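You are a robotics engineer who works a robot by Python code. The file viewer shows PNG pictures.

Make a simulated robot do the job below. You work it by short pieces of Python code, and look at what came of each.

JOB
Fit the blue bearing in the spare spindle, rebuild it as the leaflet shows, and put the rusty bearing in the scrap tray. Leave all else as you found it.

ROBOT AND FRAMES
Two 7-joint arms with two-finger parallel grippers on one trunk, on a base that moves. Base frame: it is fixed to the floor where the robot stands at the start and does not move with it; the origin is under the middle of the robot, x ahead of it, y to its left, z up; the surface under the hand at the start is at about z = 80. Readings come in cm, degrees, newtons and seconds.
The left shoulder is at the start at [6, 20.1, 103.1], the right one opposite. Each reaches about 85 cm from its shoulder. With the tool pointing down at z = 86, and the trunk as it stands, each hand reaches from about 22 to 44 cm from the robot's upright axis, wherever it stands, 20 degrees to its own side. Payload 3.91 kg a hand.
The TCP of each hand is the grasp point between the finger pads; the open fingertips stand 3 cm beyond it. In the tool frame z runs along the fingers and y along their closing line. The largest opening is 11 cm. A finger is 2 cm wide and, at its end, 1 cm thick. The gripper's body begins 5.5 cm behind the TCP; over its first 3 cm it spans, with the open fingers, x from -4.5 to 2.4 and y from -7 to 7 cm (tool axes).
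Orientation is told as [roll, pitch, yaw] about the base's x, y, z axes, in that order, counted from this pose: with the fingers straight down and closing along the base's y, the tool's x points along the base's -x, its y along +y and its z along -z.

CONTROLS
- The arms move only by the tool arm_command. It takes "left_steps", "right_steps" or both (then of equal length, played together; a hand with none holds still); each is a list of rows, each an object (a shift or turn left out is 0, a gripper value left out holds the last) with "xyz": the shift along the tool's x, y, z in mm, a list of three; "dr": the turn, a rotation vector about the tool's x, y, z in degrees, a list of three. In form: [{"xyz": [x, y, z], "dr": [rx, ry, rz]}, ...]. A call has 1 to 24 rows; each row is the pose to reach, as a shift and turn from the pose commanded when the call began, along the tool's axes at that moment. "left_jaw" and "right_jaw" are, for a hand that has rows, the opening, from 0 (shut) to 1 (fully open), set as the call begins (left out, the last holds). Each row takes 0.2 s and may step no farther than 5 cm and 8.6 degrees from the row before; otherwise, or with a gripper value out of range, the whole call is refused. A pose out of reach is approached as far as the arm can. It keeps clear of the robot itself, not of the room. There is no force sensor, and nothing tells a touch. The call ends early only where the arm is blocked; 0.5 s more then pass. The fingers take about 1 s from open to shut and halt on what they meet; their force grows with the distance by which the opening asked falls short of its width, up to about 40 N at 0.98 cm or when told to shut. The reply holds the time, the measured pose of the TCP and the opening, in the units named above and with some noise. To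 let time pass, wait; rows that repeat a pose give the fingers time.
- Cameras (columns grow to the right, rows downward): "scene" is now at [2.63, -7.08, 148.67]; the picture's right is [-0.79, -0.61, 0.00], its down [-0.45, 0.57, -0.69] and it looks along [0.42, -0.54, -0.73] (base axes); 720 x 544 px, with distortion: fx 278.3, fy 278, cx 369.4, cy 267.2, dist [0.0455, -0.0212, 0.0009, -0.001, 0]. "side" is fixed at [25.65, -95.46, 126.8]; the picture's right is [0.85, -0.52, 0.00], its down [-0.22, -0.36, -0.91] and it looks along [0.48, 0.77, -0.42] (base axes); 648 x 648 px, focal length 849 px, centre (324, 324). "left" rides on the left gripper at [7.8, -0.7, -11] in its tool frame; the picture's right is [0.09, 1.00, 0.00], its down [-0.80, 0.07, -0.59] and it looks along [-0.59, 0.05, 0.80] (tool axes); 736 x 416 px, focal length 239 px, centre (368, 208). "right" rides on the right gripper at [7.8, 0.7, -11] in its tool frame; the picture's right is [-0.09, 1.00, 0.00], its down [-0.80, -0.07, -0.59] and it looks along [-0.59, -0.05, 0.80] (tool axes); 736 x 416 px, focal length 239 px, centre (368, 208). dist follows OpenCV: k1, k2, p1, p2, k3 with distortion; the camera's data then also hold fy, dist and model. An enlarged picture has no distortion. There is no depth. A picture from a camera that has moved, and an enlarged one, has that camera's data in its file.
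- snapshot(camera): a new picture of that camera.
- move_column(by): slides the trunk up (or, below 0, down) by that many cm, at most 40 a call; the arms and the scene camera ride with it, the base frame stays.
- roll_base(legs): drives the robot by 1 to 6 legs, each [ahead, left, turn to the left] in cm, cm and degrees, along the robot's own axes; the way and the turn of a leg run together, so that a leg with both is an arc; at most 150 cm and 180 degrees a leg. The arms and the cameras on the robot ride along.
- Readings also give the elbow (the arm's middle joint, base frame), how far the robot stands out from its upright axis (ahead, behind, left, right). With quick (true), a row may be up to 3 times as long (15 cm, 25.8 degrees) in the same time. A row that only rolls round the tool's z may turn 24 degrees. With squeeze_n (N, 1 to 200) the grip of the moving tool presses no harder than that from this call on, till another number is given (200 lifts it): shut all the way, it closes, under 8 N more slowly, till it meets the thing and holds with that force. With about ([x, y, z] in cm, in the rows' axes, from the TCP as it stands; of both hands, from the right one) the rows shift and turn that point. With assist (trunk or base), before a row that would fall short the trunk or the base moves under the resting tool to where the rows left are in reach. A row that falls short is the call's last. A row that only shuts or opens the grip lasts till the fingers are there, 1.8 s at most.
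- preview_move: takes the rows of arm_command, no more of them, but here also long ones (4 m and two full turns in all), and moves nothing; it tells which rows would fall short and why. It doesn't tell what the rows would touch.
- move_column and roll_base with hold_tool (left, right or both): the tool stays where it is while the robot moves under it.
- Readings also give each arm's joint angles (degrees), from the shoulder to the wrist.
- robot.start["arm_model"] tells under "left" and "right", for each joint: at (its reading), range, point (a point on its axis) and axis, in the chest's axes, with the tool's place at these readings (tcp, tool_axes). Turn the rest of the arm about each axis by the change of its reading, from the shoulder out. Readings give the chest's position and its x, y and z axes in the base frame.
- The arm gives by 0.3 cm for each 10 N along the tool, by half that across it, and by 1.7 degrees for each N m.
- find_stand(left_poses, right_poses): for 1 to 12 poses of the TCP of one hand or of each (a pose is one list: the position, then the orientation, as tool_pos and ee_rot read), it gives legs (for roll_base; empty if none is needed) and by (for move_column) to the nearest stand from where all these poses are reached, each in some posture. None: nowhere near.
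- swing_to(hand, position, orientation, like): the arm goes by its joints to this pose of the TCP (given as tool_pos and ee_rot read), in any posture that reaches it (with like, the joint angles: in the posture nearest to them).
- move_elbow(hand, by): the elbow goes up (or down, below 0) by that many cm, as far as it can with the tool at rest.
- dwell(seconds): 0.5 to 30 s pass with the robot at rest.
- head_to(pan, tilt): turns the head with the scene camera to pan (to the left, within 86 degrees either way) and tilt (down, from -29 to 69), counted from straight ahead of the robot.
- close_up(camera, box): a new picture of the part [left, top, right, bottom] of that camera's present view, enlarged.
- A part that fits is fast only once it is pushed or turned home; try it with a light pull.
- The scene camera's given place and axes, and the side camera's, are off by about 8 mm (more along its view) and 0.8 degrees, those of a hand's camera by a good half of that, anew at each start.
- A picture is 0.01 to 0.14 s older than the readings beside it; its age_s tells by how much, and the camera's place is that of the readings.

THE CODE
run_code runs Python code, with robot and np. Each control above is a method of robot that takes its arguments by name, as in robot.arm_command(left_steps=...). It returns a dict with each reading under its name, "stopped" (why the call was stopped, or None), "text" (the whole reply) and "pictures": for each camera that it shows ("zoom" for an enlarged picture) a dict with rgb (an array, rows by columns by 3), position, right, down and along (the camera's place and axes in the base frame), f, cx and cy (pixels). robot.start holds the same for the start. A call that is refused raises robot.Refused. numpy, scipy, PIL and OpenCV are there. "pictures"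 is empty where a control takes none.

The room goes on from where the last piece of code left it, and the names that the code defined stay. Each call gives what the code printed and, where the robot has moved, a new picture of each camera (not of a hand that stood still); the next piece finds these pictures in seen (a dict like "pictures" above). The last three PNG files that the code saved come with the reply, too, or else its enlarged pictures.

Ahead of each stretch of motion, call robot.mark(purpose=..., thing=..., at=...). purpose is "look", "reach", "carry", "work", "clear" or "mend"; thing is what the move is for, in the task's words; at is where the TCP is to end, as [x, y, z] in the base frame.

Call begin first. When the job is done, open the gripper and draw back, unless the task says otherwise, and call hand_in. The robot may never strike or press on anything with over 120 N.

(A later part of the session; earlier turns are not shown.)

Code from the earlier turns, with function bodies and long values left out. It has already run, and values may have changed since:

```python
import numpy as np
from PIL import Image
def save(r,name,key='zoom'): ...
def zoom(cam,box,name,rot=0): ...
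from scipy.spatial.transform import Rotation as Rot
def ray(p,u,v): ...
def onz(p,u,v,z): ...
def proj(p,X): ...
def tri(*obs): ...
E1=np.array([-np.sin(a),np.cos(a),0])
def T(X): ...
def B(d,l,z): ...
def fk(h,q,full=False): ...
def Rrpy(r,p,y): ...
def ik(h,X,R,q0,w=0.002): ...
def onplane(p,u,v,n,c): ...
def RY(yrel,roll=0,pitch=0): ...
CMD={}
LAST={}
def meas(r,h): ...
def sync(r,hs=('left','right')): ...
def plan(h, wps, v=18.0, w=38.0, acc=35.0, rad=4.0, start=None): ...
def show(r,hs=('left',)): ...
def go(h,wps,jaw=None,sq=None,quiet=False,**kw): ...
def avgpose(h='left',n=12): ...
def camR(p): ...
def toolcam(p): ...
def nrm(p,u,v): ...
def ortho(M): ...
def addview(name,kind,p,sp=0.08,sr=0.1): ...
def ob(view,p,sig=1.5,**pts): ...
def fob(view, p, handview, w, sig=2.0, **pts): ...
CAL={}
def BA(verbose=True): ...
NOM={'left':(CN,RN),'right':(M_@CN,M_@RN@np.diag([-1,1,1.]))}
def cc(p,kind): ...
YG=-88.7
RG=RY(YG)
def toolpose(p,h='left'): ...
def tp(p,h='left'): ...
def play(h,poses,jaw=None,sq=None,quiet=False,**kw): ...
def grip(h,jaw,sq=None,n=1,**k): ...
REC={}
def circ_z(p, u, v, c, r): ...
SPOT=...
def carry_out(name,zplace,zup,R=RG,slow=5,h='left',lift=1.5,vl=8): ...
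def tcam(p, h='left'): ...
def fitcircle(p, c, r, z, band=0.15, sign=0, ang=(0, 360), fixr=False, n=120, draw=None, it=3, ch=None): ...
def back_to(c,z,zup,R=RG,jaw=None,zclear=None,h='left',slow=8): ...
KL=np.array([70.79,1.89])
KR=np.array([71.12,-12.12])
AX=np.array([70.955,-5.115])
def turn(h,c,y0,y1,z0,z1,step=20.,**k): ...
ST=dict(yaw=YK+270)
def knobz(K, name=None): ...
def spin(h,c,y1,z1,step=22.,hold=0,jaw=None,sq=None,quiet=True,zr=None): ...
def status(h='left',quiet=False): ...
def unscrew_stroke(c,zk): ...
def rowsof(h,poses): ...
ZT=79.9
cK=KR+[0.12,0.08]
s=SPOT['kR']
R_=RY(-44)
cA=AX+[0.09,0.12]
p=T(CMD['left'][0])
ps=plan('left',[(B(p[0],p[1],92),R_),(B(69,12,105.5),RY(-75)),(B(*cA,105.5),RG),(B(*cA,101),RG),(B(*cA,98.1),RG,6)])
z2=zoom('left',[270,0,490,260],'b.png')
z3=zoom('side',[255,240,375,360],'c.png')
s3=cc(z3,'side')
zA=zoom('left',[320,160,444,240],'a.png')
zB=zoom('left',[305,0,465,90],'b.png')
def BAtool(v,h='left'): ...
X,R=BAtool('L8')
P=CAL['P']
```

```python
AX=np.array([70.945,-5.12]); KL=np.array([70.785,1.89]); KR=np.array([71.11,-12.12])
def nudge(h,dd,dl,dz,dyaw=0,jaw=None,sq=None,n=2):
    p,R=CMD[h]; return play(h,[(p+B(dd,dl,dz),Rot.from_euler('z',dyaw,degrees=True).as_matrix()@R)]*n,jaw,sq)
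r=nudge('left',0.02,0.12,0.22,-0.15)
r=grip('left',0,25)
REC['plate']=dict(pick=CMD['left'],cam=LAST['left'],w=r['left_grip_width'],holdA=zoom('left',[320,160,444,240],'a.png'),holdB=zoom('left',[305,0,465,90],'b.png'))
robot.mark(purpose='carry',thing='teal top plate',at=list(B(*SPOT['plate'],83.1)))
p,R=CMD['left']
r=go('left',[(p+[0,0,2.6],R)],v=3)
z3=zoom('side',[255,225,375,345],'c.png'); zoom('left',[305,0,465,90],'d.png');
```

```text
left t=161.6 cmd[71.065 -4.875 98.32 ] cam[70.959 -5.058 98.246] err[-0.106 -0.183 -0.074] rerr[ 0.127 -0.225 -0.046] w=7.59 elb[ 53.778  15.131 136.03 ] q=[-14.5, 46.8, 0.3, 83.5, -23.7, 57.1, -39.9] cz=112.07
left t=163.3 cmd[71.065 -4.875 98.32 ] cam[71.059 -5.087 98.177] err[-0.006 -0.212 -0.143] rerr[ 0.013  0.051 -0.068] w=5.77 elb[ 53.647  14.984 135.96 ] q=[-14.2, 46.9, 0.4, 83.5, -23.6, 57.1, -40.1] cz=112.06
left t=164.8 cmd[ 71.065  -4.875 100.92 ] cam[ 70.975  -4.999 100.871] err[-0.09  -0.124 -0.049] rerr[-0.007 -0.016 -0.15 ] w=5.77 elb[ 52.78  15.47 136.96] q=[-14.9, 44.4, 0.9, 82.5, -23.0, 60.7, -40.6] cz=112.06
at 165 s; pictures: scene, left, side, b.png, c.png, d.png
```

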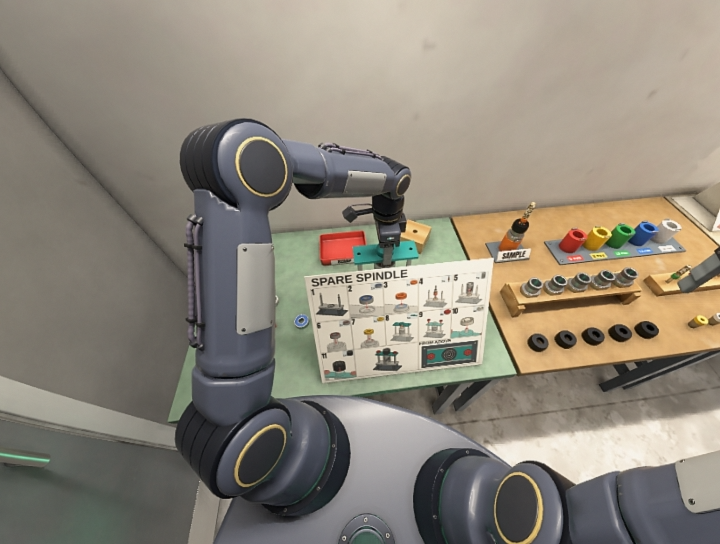

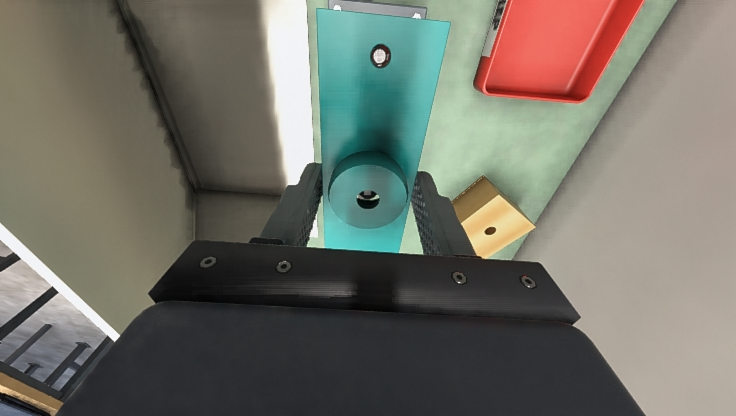

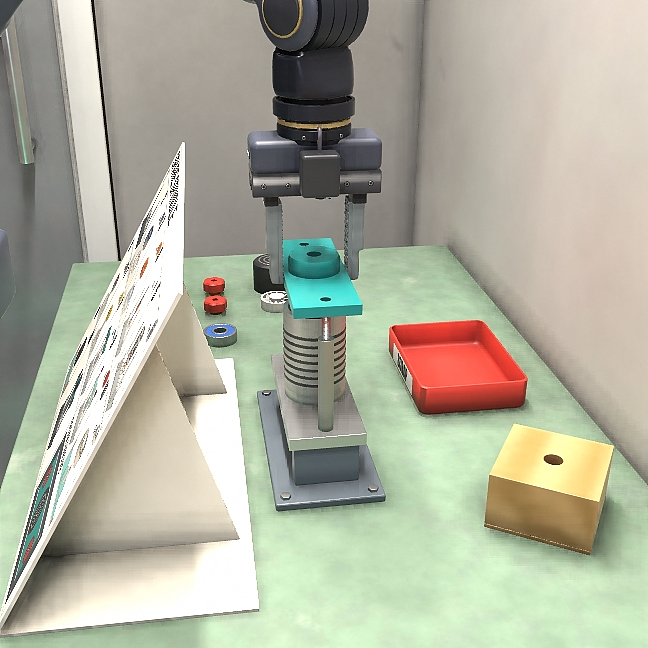

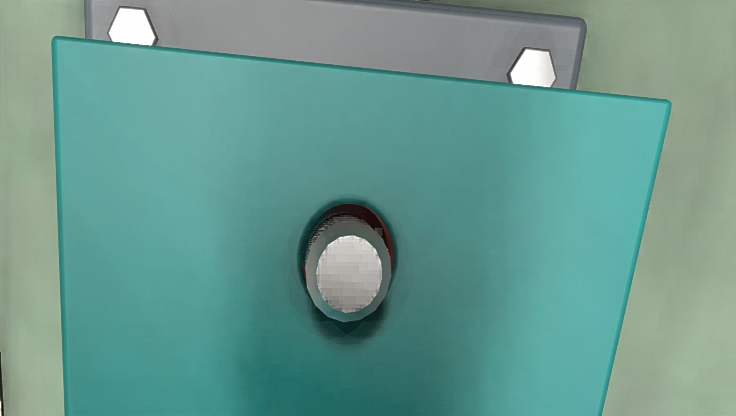

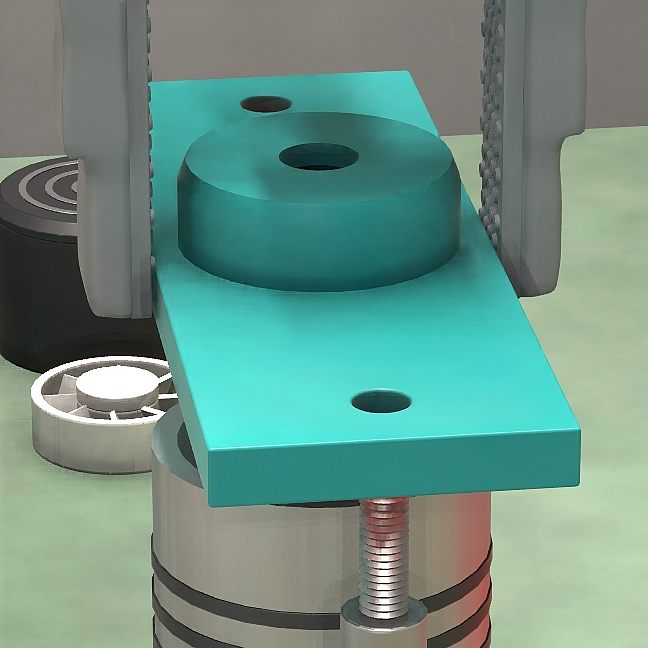

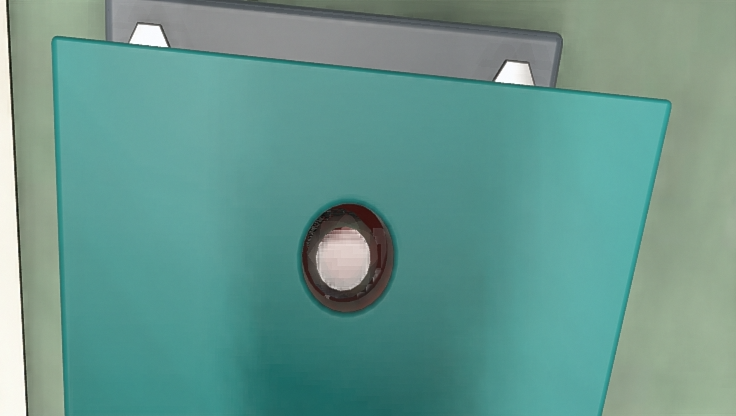

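```python
s=SPOT['plate']; p=T(CMD['left'][0]); R=CMD['left'][1]
zpl=98.32-(95.1-ZT)+0.03
r=go('left',[(B(p[0],p[1],103.6),R,5),(B(p[0],p[1],106.5),R),(B(76,15,106),R),(B(*s,93),R),(B(*s,84.6),R),(B(*s,zpl+0.12),R,4)],rad=3)
zA=zoom('left',[320,160,444,240],'a.png'); zB=zoom('left',[305,0,465,90],'b.png'); z3=zoom('side',[255,240,375,360],'c.png')
```

```text
left t=170.3 cmd[80.   33.   83.27] cam[79.826 32.777 83.138] err[-0.174 -0.223 -0.132] rerr[-0.008  0.195 -0.16 ] w=5.77 elb[ 58.613  32.466 126.66 ] q=[32.5, 52.0, -3.7, 75.2, -19.9, 43.0, -89.9] cz=111.96
at 170 s; pictures: scene, left, side, a.png, b.png, c.png
```

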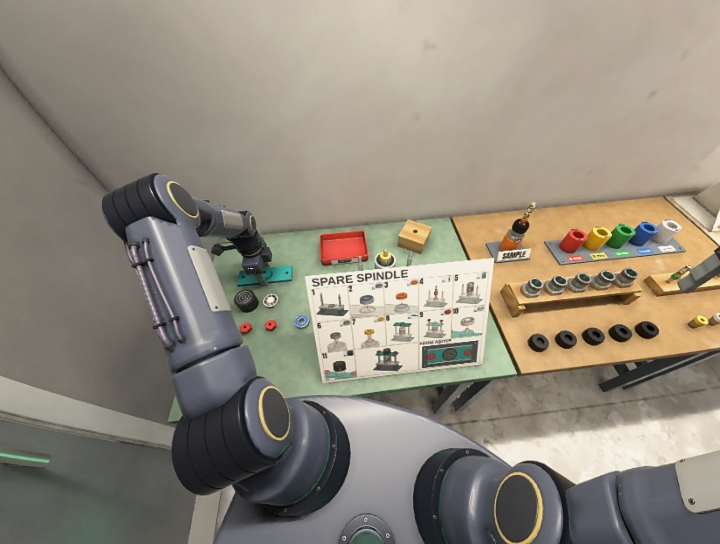

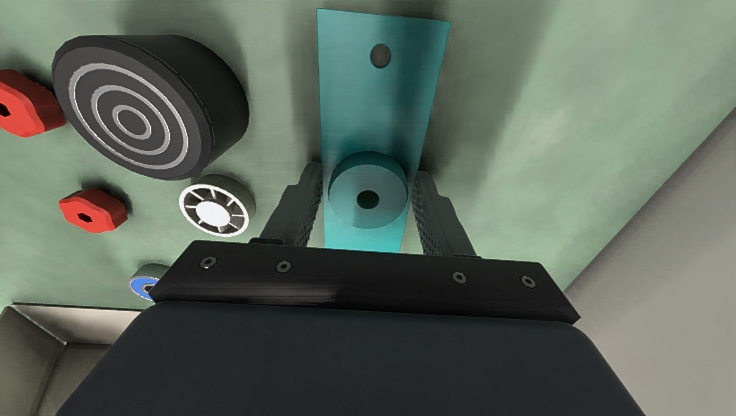

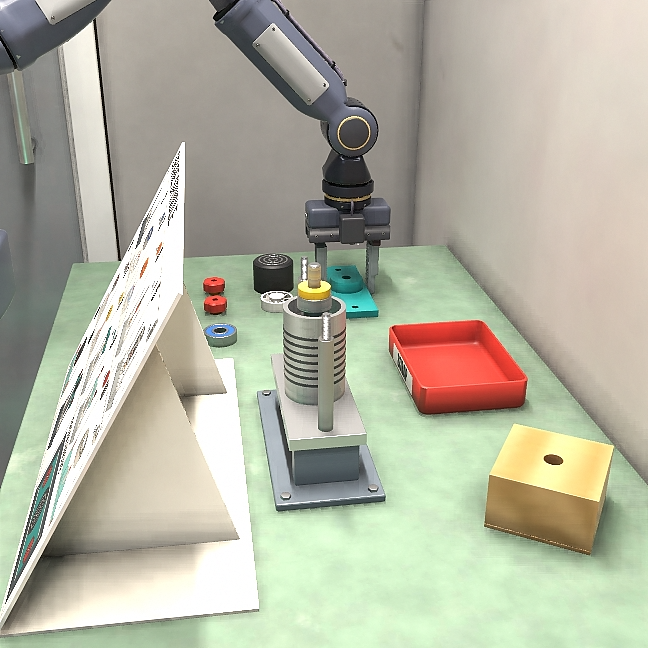

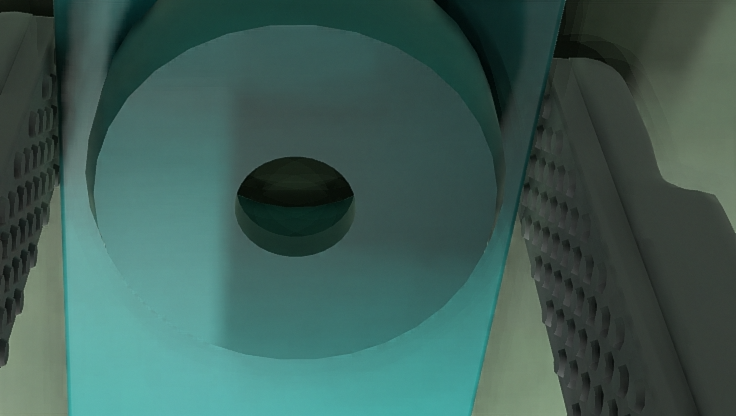

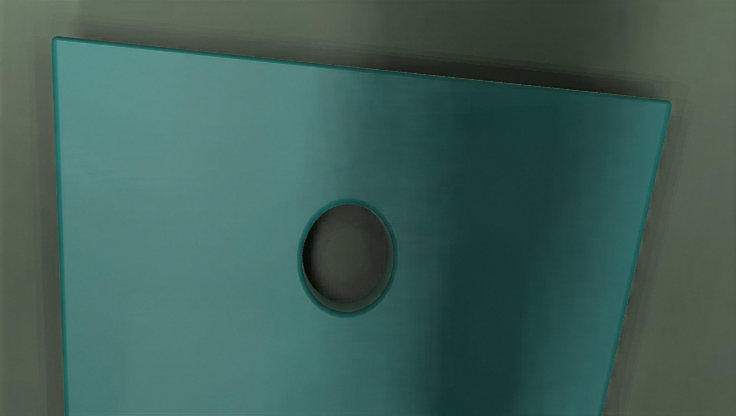

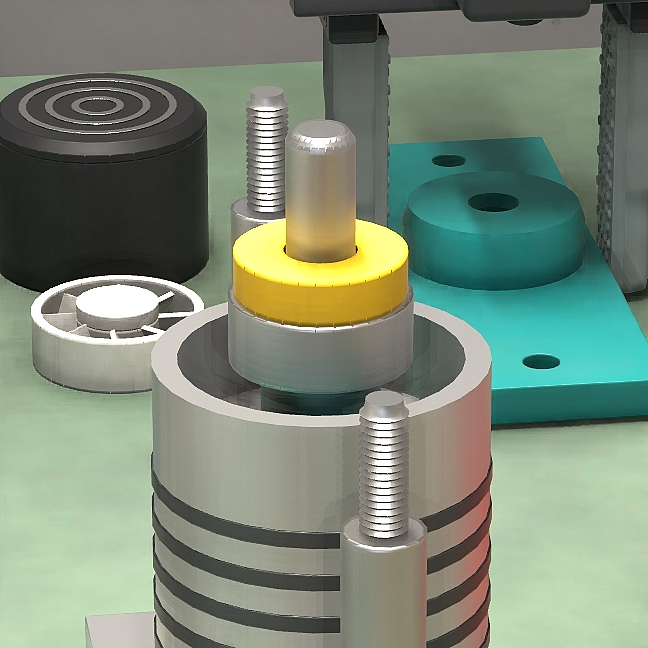

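```python
r=nudge('left',0,0,-0.1,n=1)
robot.mark(purpose='clear',thing='teal top plate',at=list(B(*s,90)))
r=grip('left',7.4)
REC['plate'].update(put=CMD['left'],picA=zoom('left',[320,160,444,240],'a.png'),picB=zoom('left',[305,0,465,90],'b.png'))
s3=cc(z3,'side'); sc_=lambda px,z: px/s3['f']*((B(*AX,z)-s3['position'])@s3['along'])
print('yel dia',sc_(409-233,96.5),'top',T(onplane(s3,321,250,E1,AX[1])),'near top',circ_z(s3,321,286,AX,1.5),'near bot',circ_z(s3,321,327,AX,1.5))
print('red dia',sc_(413-229,95.5),'near top',circ_z(s3,321,331,AX,1.58),'near bot',circ_z(s3,321,393,AX,1.58))
print('hous dia',sc_(492-152,94.5),sc_(465-177,94.5),'top',circ_z(s3,321,428,AX,2.9))
print('post shoulder',T(onplane(s3,384,533,E1,KR[1])))
zoom('scene',[350,225,420,280],'c.png');
```

```text
left t=170.7 cmd[80.   33.   83.17] cam[79.785 32.837 83.106] err[-0.215 -0.163 -0.064] rerr[-0.129  0.108 -0.147] w=5.77 elb[ 58.613  32.466 126.66 ] q=[32.6, 52.0, -3.7, 75.2, -19.9, 42.9, -89.9] cz=111.96
left t=171.5 cmd[80.   33.   83.17] cam[79.792 32.843 83.144] err[-0.208 -0.157 -0.026] rerr[-0.117  0.12  -0.142] w=7.38 elb[ 58.613  32.466 126.66 ] q=[32.6, 52.0, -3.7, 75.1, -19.9, 43.0, -89.9] cz=111.97
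yel dia 3.020419371020229 top [70.95  -5.12  97.042] near top [70.771 -6.61  97.003] near bot [70.769 -6.61  96.253]
red dia 3.17456366598783 near top [70.759 -6.689 96.214] near bot [70.756 -6.689 95.069]
hous dia 5.897182055780568 4.995260094308246 top [70.599 -7.999 95.017]
post shoulder [ 71.116 -12.12   95.013]
at 172 s; pictures: scene, left, side, a.png, b.png, c.png
```

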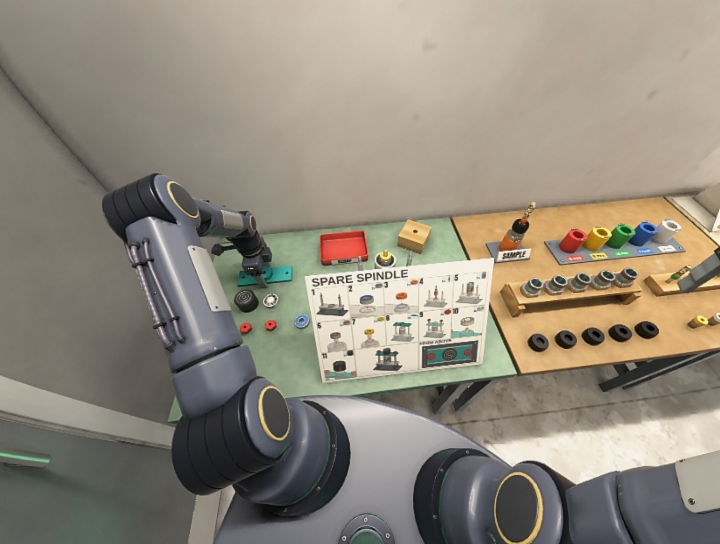

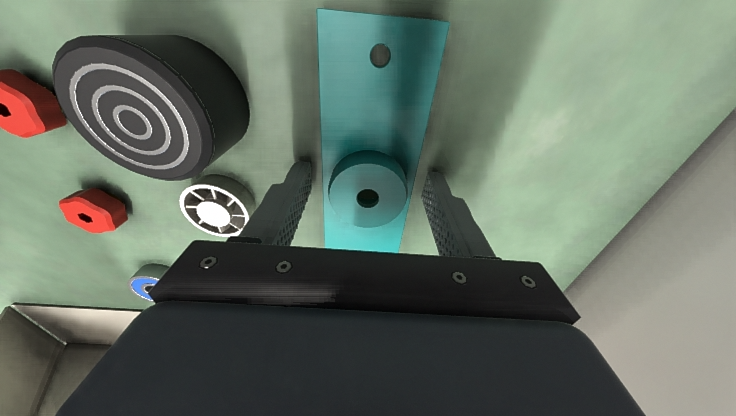

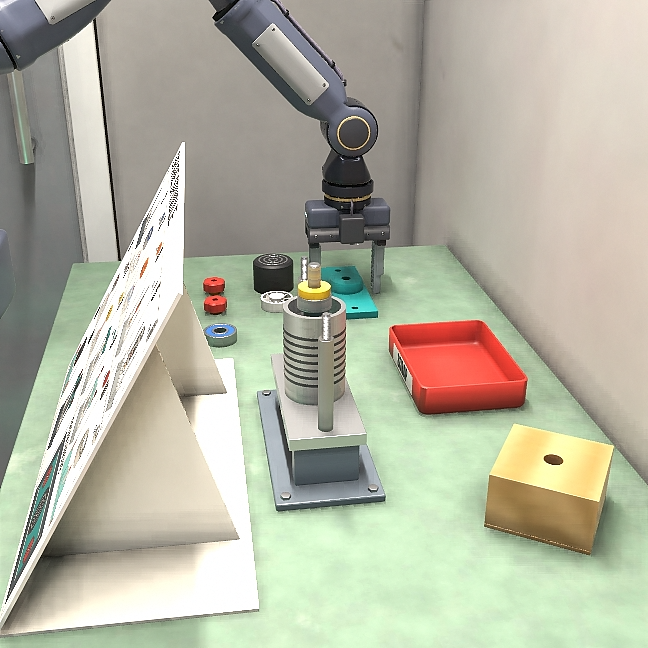

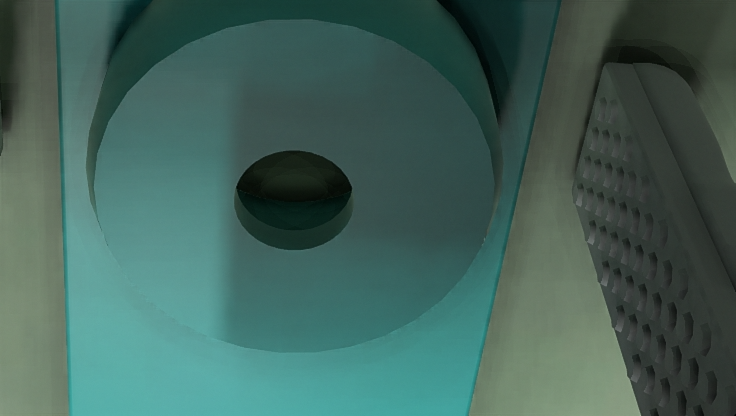

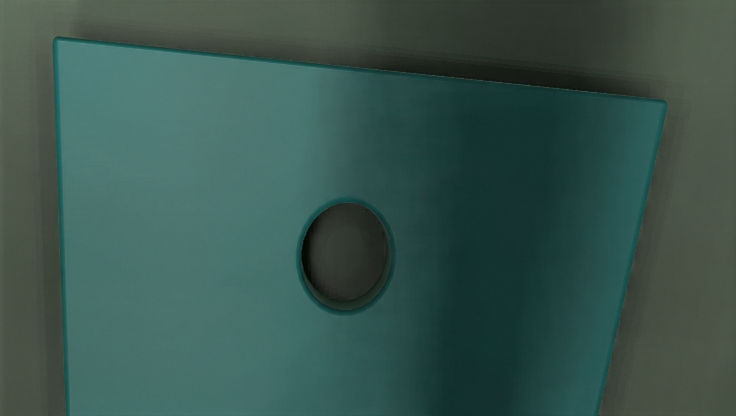

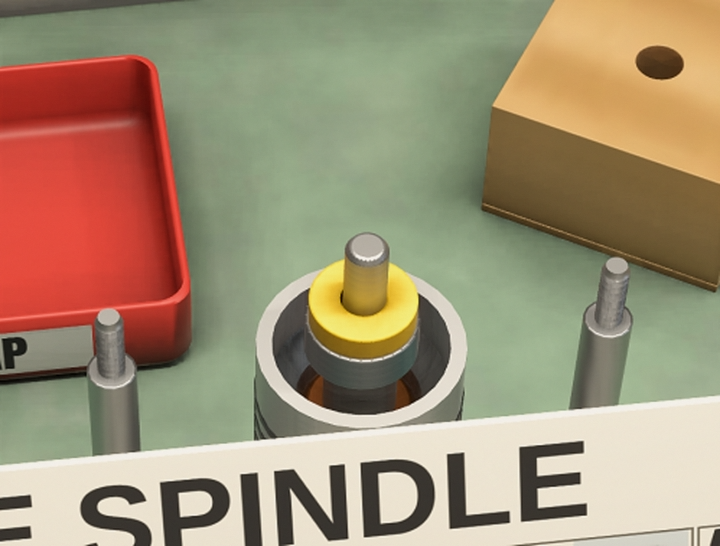

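```python
ZT=79.86
def to_spindle(z,jaw,thing,off=(0.1,0.2),zup=105.,zclear=None,R=RG,hold=2,purpose='reach'):
    c=AX+off; p=T(CMD['left'][0]); robot.mark(purpose=purpose,thing=thing,at=list(B(*AX,z)))
    lm=min(10.,p[1]-3); f=(lm-p[1])/(c[1]-p[1])
    ps=plan('left',[(B(p[0],p[1],zclear or p[2]+8),None),(B(p[0]+(c[0]-p[0])*f,lm,zup),R),(B(*c,zup),R),(B(*c,min(z+1.5,zup-0.5)),R),(B(*c,z),R,6)],rad=3)
    return play('left',ps+[ps[-1]]*hold,jaw=jaw)
def ring(box,zt,r0,name='a.png',band=0.15,sign=0,ang=(0,360),c0=(0,0),ch=None,h='left',fixr=False):
    z=robot.close_up(camera=h,box=box)['pictures']['zoom']; im=Image.fromarray(z['rgb']); tc=tcam(z,h); out=[]
    for zt_,r_ in zip(np.atleast_1d(zt),np.atleast_1d(r0)):
        c,rr,e=fitcircle(tc,c0,r_,zt_,band=band,sign=sign,ang=ang,draw=im,ch=ch,fixr=fixr); out.append(c); print(f'ring z={zt_:.2f} c={c} r={rr:.3f} res={e:.3f}')
    im.save(name); return z,out
BOX=[306,135,430,205]
r=to_spindle(99.48,4.6,'yellow spacer',zclear=92)
z2,o=ring([306,150,430,220],[99.4-97.04],[1.5],'b.png',ang=(100,260),band=.25); z3=zoom('side',[260,230,370,340],'c.png')
```

```text
left t=176.5 cmd[71.045 -4.92  99.48 ] cam[70.995 -4.922 99.454] err[-0.05  -0.002 -0.026] rerr[ 0.111  0.061 -0.19 ] w=4.58 elb[ 53.17   14.703 136.48 ] q=[-15.4, 45.8, -0.6, 83.0, -22.4, 58.6, -40.9] cz=112.06
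ring z=2.36 c=[-0.008  0.003] r=1.502 res=0.005
at 177 s; pictures: scene, left, side, b.png, c.png
```

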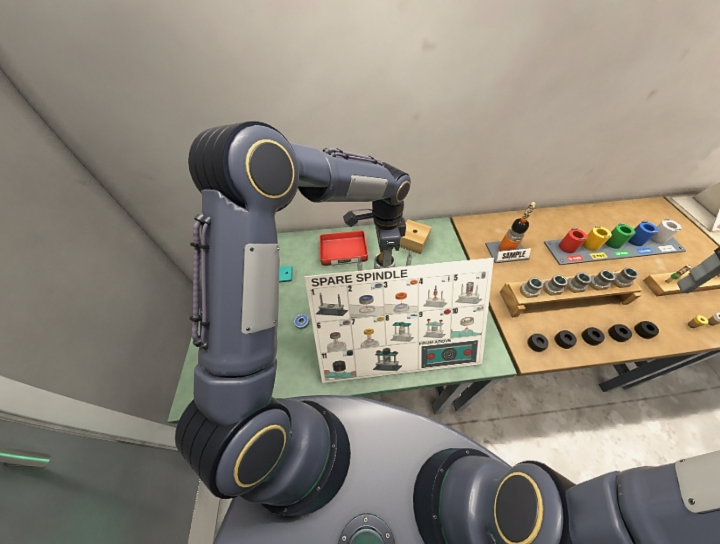

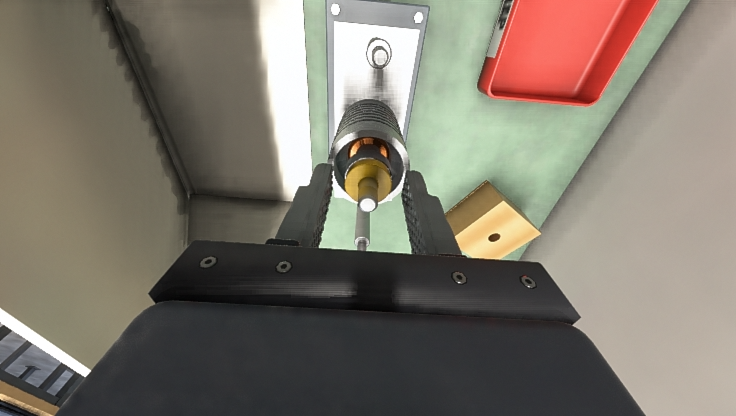

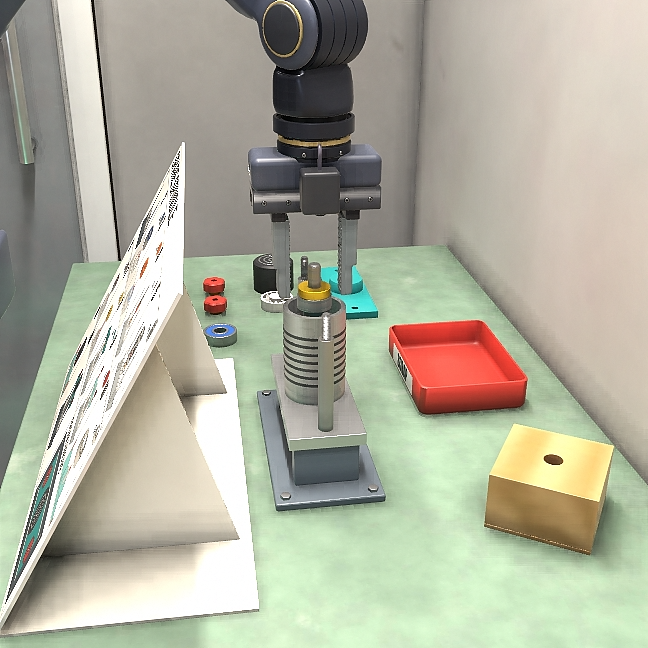

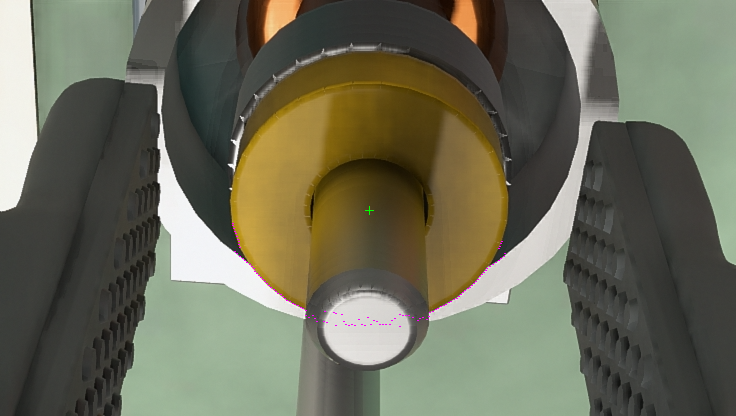

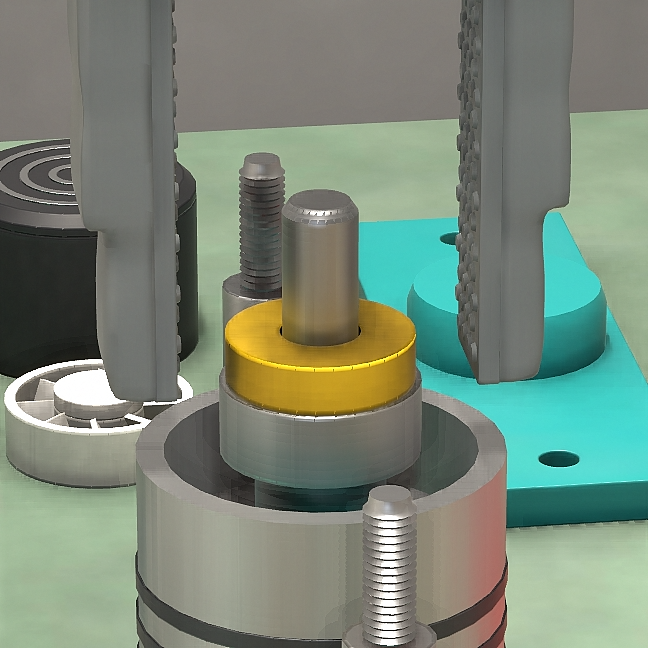

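```python
s3=cc(z3,'side'); print('fingertip',T(onplane(s3,177,401,E1,-6.1)),T(onplane(s3,478,383,E1,-6.05)))
RB=[306,150,430,220]
def take_off(name,thing,zbot,ztopclear=99.5,sq=15,zup=None):
    r=grip('left',0,sq)
    p=T(CMD['left'][0]); R=CMD['left'][1]
    REC[name]=dict(pick=CMD['left'],cam=LAST['left'],w=r['left_grip_width'],hold=robot.close_up(camera='left',box=RB)['pictures']['zoom'])
    s=SPOT[name]; zpl=p[2]-(zbot-ZT); zf=p[2]+ztopclear-zbot
    robot.mark(purpose='carry',thing=thing,at=list(B(*s,zpl)))
    f=(9-p[1])/(s[1]-p[1])
    r=go('left',[(B(p[0],p[1],zf),R,4.5),(B(p[0],p[1],zf+3.5),R),(B(p[0]+(s[0]-p[0])*f,9,zf+3),R),(B(*s,zpl+10),R),(B(*s,zpl+1.3),R),(B(*s,zpl+0.03),R,4)],rad=3)
    return r
def let_go(name,thing,jaw):
    robot.mark(purpose='clear',thing=thing,at=list(CMD['left'][0]+[0,0,8]))
    r=grip('left',jaw); REC[name]['put']=CMD['left']; REC[name]['pic']=robot.close_up(camera='left',box=RB)['pictures']['zoom']
r=take_off('yel','yellow spacer',96.24)
Image.fromarray(REC['yel']['hold']['rgb']).save('a.png'); zoom('left',RB,'b.png'); z3=zoom('side',[255,230,365,340],'c.png')
```

```text
fingertip [68.586 -6.1   96.399] [73.312 -6.05  96.433]
left t=178.6 cmd[71.045 -4.92  99.48 ] cam[70.905 -5.082 99.364] err[-0.14  -0.162 -0.116] rerr[ 0.062 -0.185 -0.172] w=2.94 elb[ 53.144  14.834 136.34 ] q=[-15.5, 45.6, -0.7, 83.3, -22.5, 58.3, -40.7] cz=112.06
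left t=183.3 cmd[70.   24.   83.13] cam[69.988 23.994 83.108] err[-0.012 -0.006 -0.022] rerr[ 0.307  0.033 -0.105] w=2.94 elb[ 56.983  28.395 131.38 ] q=[19.6, 44.8, -9.6, 103.2, -27.0, 25.9, -70.9] cz=111.96
at 183 s; pictures: scene, left, side, a.png, b.png, c.png
```

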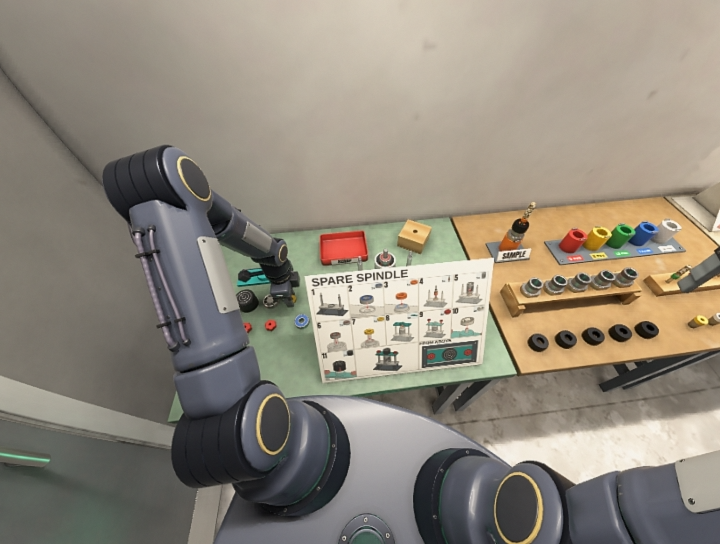

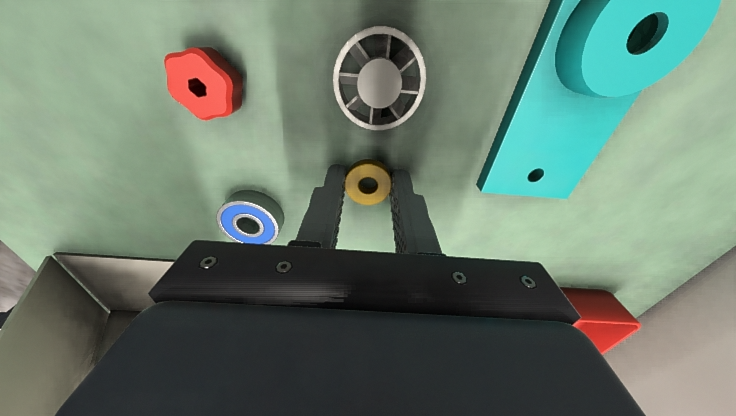

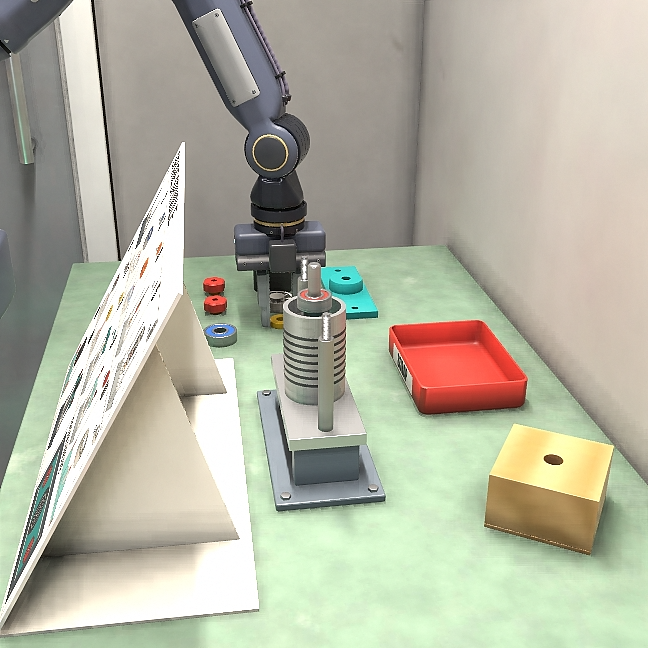

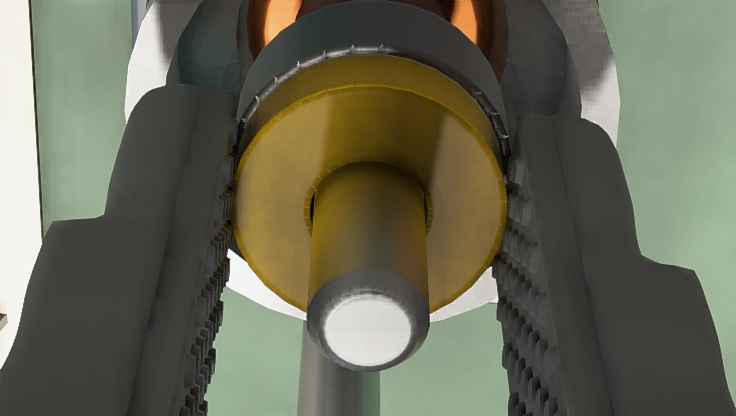

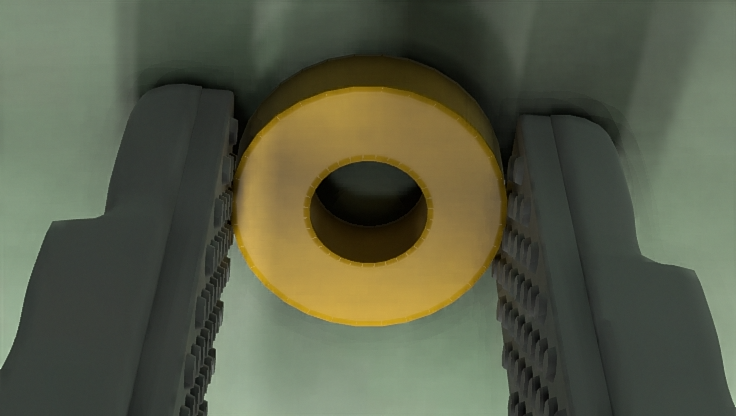

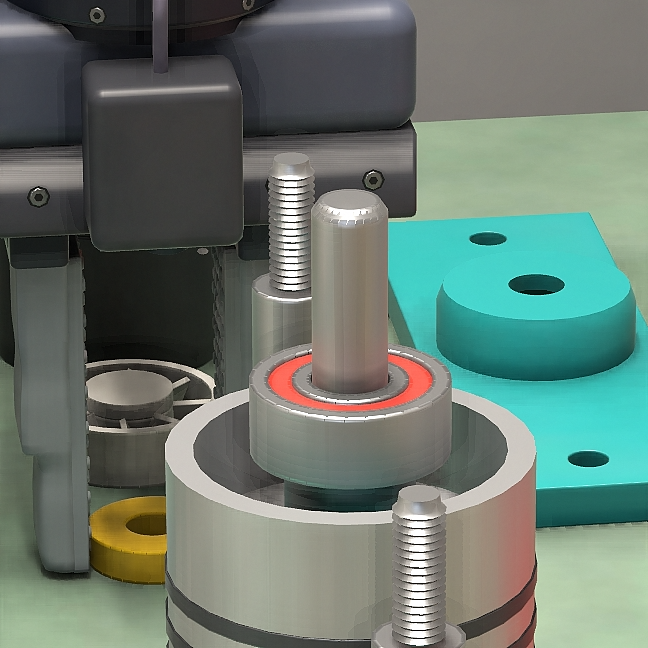

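```python
let_go('yel','yellow spacer',4.6)
Image.fromarray(REC['yel']['pic']['rgb']).save('a.png')
zblue=robot.close_up(camera='left',box=[190,180,314,250])['pictures']['zoom']
r=to_spindle(98.36,4.8,'red bearing',zclear=92)
z2,o=ring(RB,[98.28-96.24],[1.58],'b.png',ang=(100,260),band=.2); z3=zoom('side',[260,230,370,340],'c.png')
```

```text
left t=184.3 cmd[70.   24.   83.13] cam[69.952 24.01  83.035] err[-0.048  0.01  -0.095] rerr[-0.049  0.104  0.004] w=4.65 elb[ 56.849  28.378 131.94 ] q=[20.0, 44.7, -9.2, 103.1, -26.8, 26.0, -71.2] cz=111.96
left t=188.1 cmd[71.045 -4.92  98.36 ] cam[71.002 -5.064 98.294] err[-0.043 -0.144 -0.066] rerr[ 0.106  0.125 -0.041] w=4.79 elb[ 53.22   14.594 136.2  ] q=[-15.1, 46.9, -1.1, 83.3, -22.3, 57.1, -40.9] cz=112.07
ring z=2.04 c=[-0.109  0.003] r=1.534 res=0.007
at 188 s; pictures: scene, left, side, a.png, b.png, c.png
```

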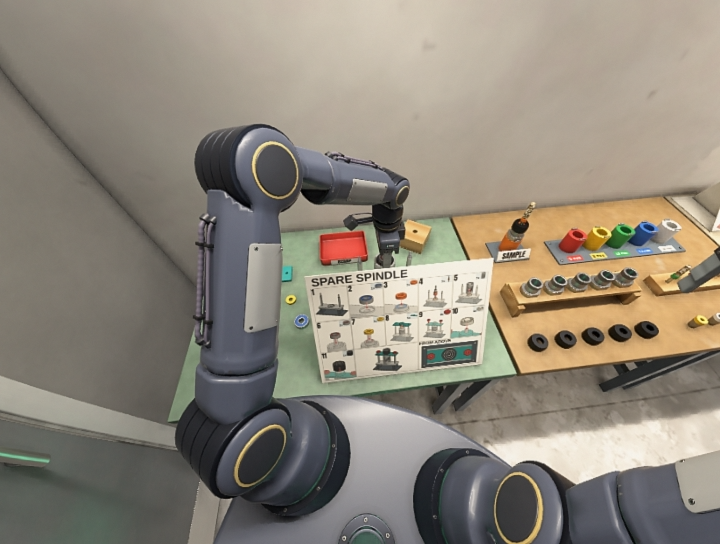

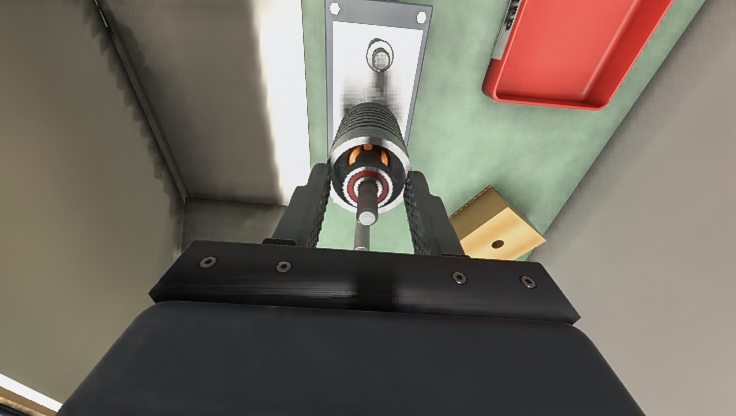

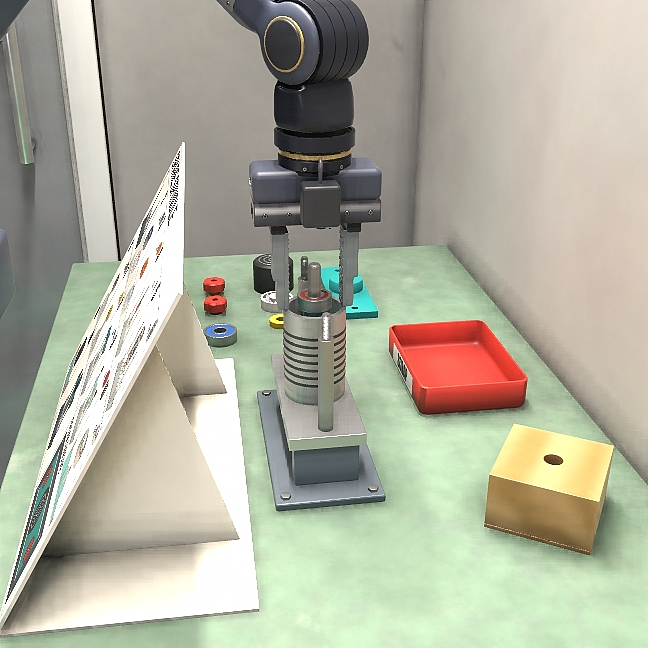

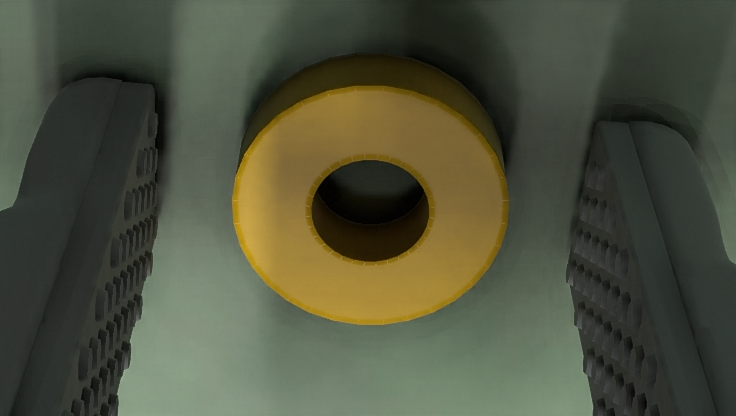

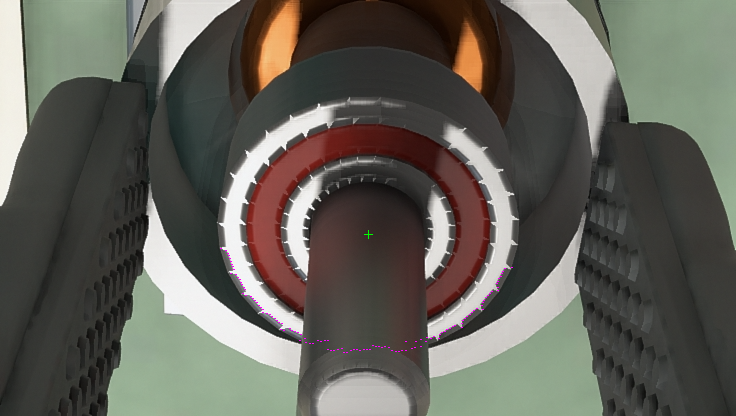

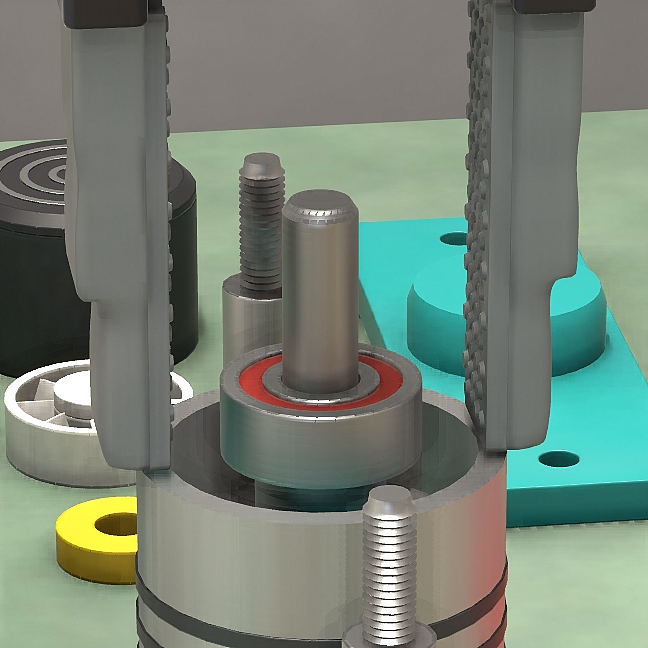

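```python
SPOT['red']=(79.5,20.3)
r=take_off('red','red bearing',95.04)
Image.fromarray(REC['red']['hold']['rgb']).save('a.png'); zoom('left',RB,'b.png'); z3=zoom('side',[260,245,380,365],'c.png')
```

```text
left t=190.4 cmd[71.045 -4.92  98.36 ] cam[71.058 -4.878 98.233] err[ 0.013  0.042 -0.127] rerr[0.116 0.106 0.063] w=3.11 elb[ 53.22   14.594 136.2  ] q=[-15.2, 46.9, -1.1, 83.3, -22.4, 57.1, -40.7] cz=112.07
left t=196.0 cmd[79.5  20.3  83.21] cam[79.513 20.153 83.133] err[ 0.013 -0.147 -0.077] rerr[-0.044  0.179 -0.078] w=3.11 elb[ 60.057  25.866 127.73 ] q=[18.3, 54.3, -4.8, 80.4, -23.1, 40.4, -72.5] cz=112.07
at 196 s; pictures: scene, left, side, a.png, b.png, c.png
```

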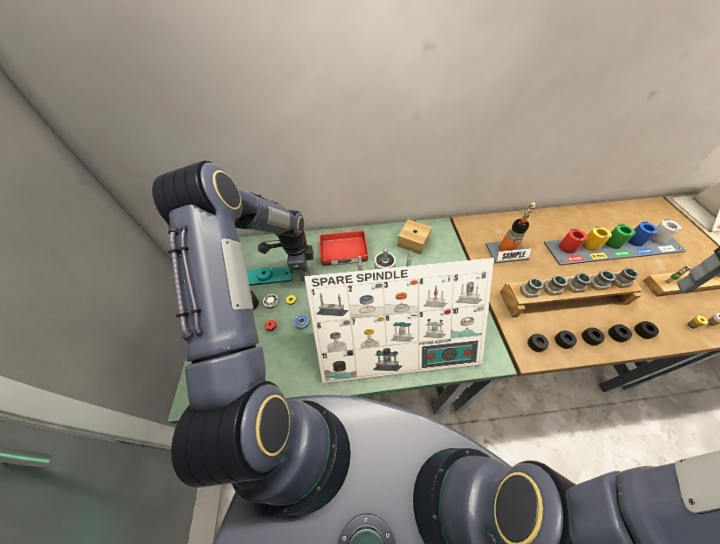

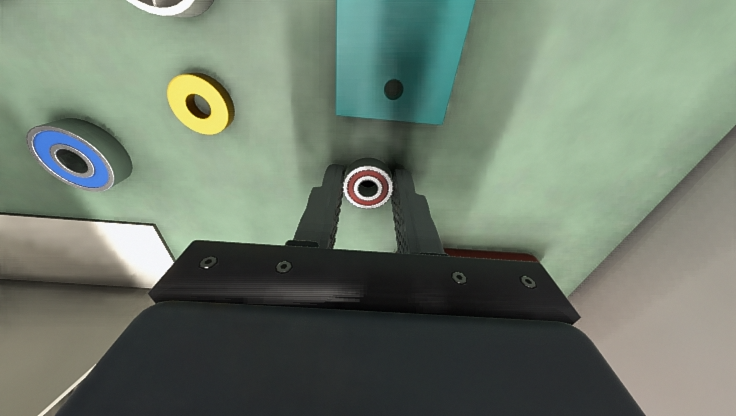

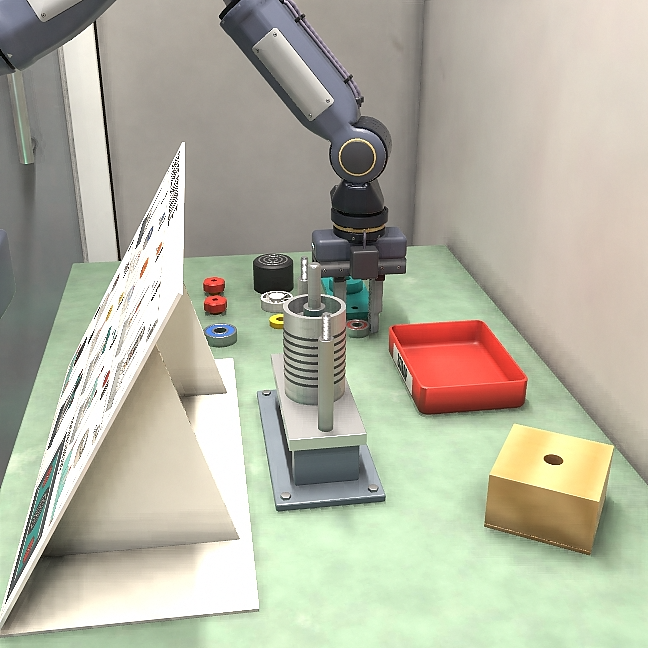

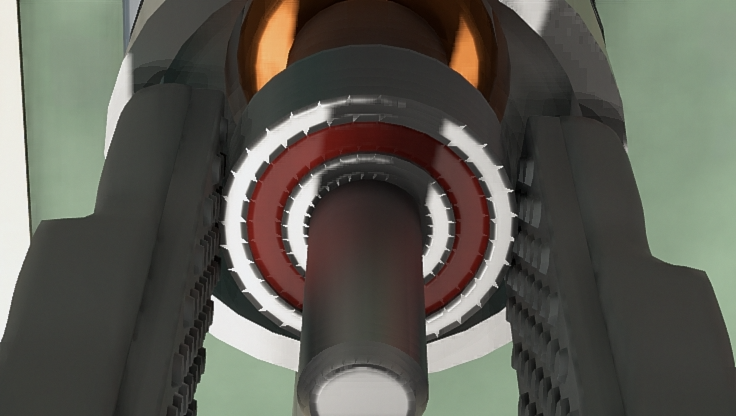

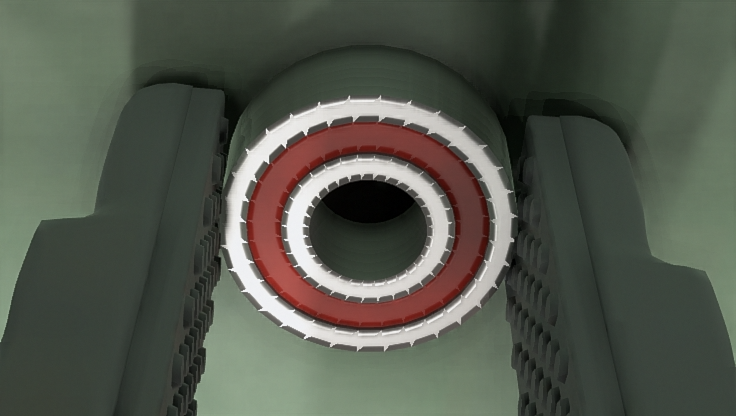

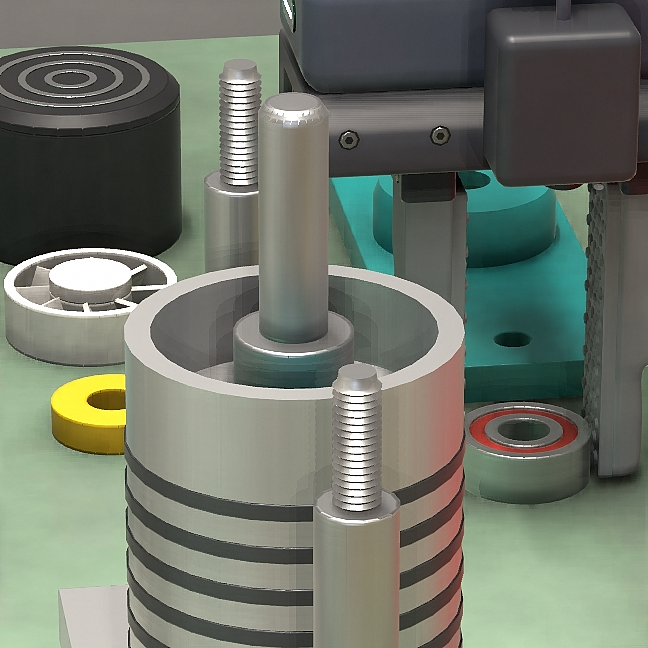

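```python
let_go('red','red bearing',4.8)
Image.fromarray(REC['red']['pic']['rgb']).save('a.png')
r=to_spindle(95.6,7.7,'finned housing',zclear=92,off=(0.1,0.15))
z2,o=ring([280,140,460,250],[95.53-95.03,95.53-95.03],[2.5,2.93],'b.png',band=.15); z3=zoom('side',[245,245,385,385],'c.png')
```

```text
left t=196.8 cmd[79.5  20.3  83.21] cam[79.493 20.117 83.156] err[-0.007 -0.183 -0.054] rerr[ 0.002  0.271 -0.084] w=4.83 elb[ 60.057  25.866 127.73 ] q=[18.3, 54.3, -4.8, 80.4, -23.1, 40.6, -72.4] cz=112.07
left t=201.3 cmd[71.045 -4.97  95.6  ] cam[70.904 -5.034 95.46 ] err[-0.141 -0.064 -0.14 ] rerr[ 0.088 -0.106 -0.011] w=7.73 elb[ 54.072  13.727 135.04 ] q=[-14.9, 49.4, -2.0, 84.3, -22.8, 53.1, -40.3] cz=112.03
ring z=0.50 c=[0.042 0.025] r=2.503 res=0.004
ring z=0.50 c=[0.04  0.025] r=2.960 res=0.005
at 201 s; pictures: scene, left, side, a.png, b.png, c.png
```

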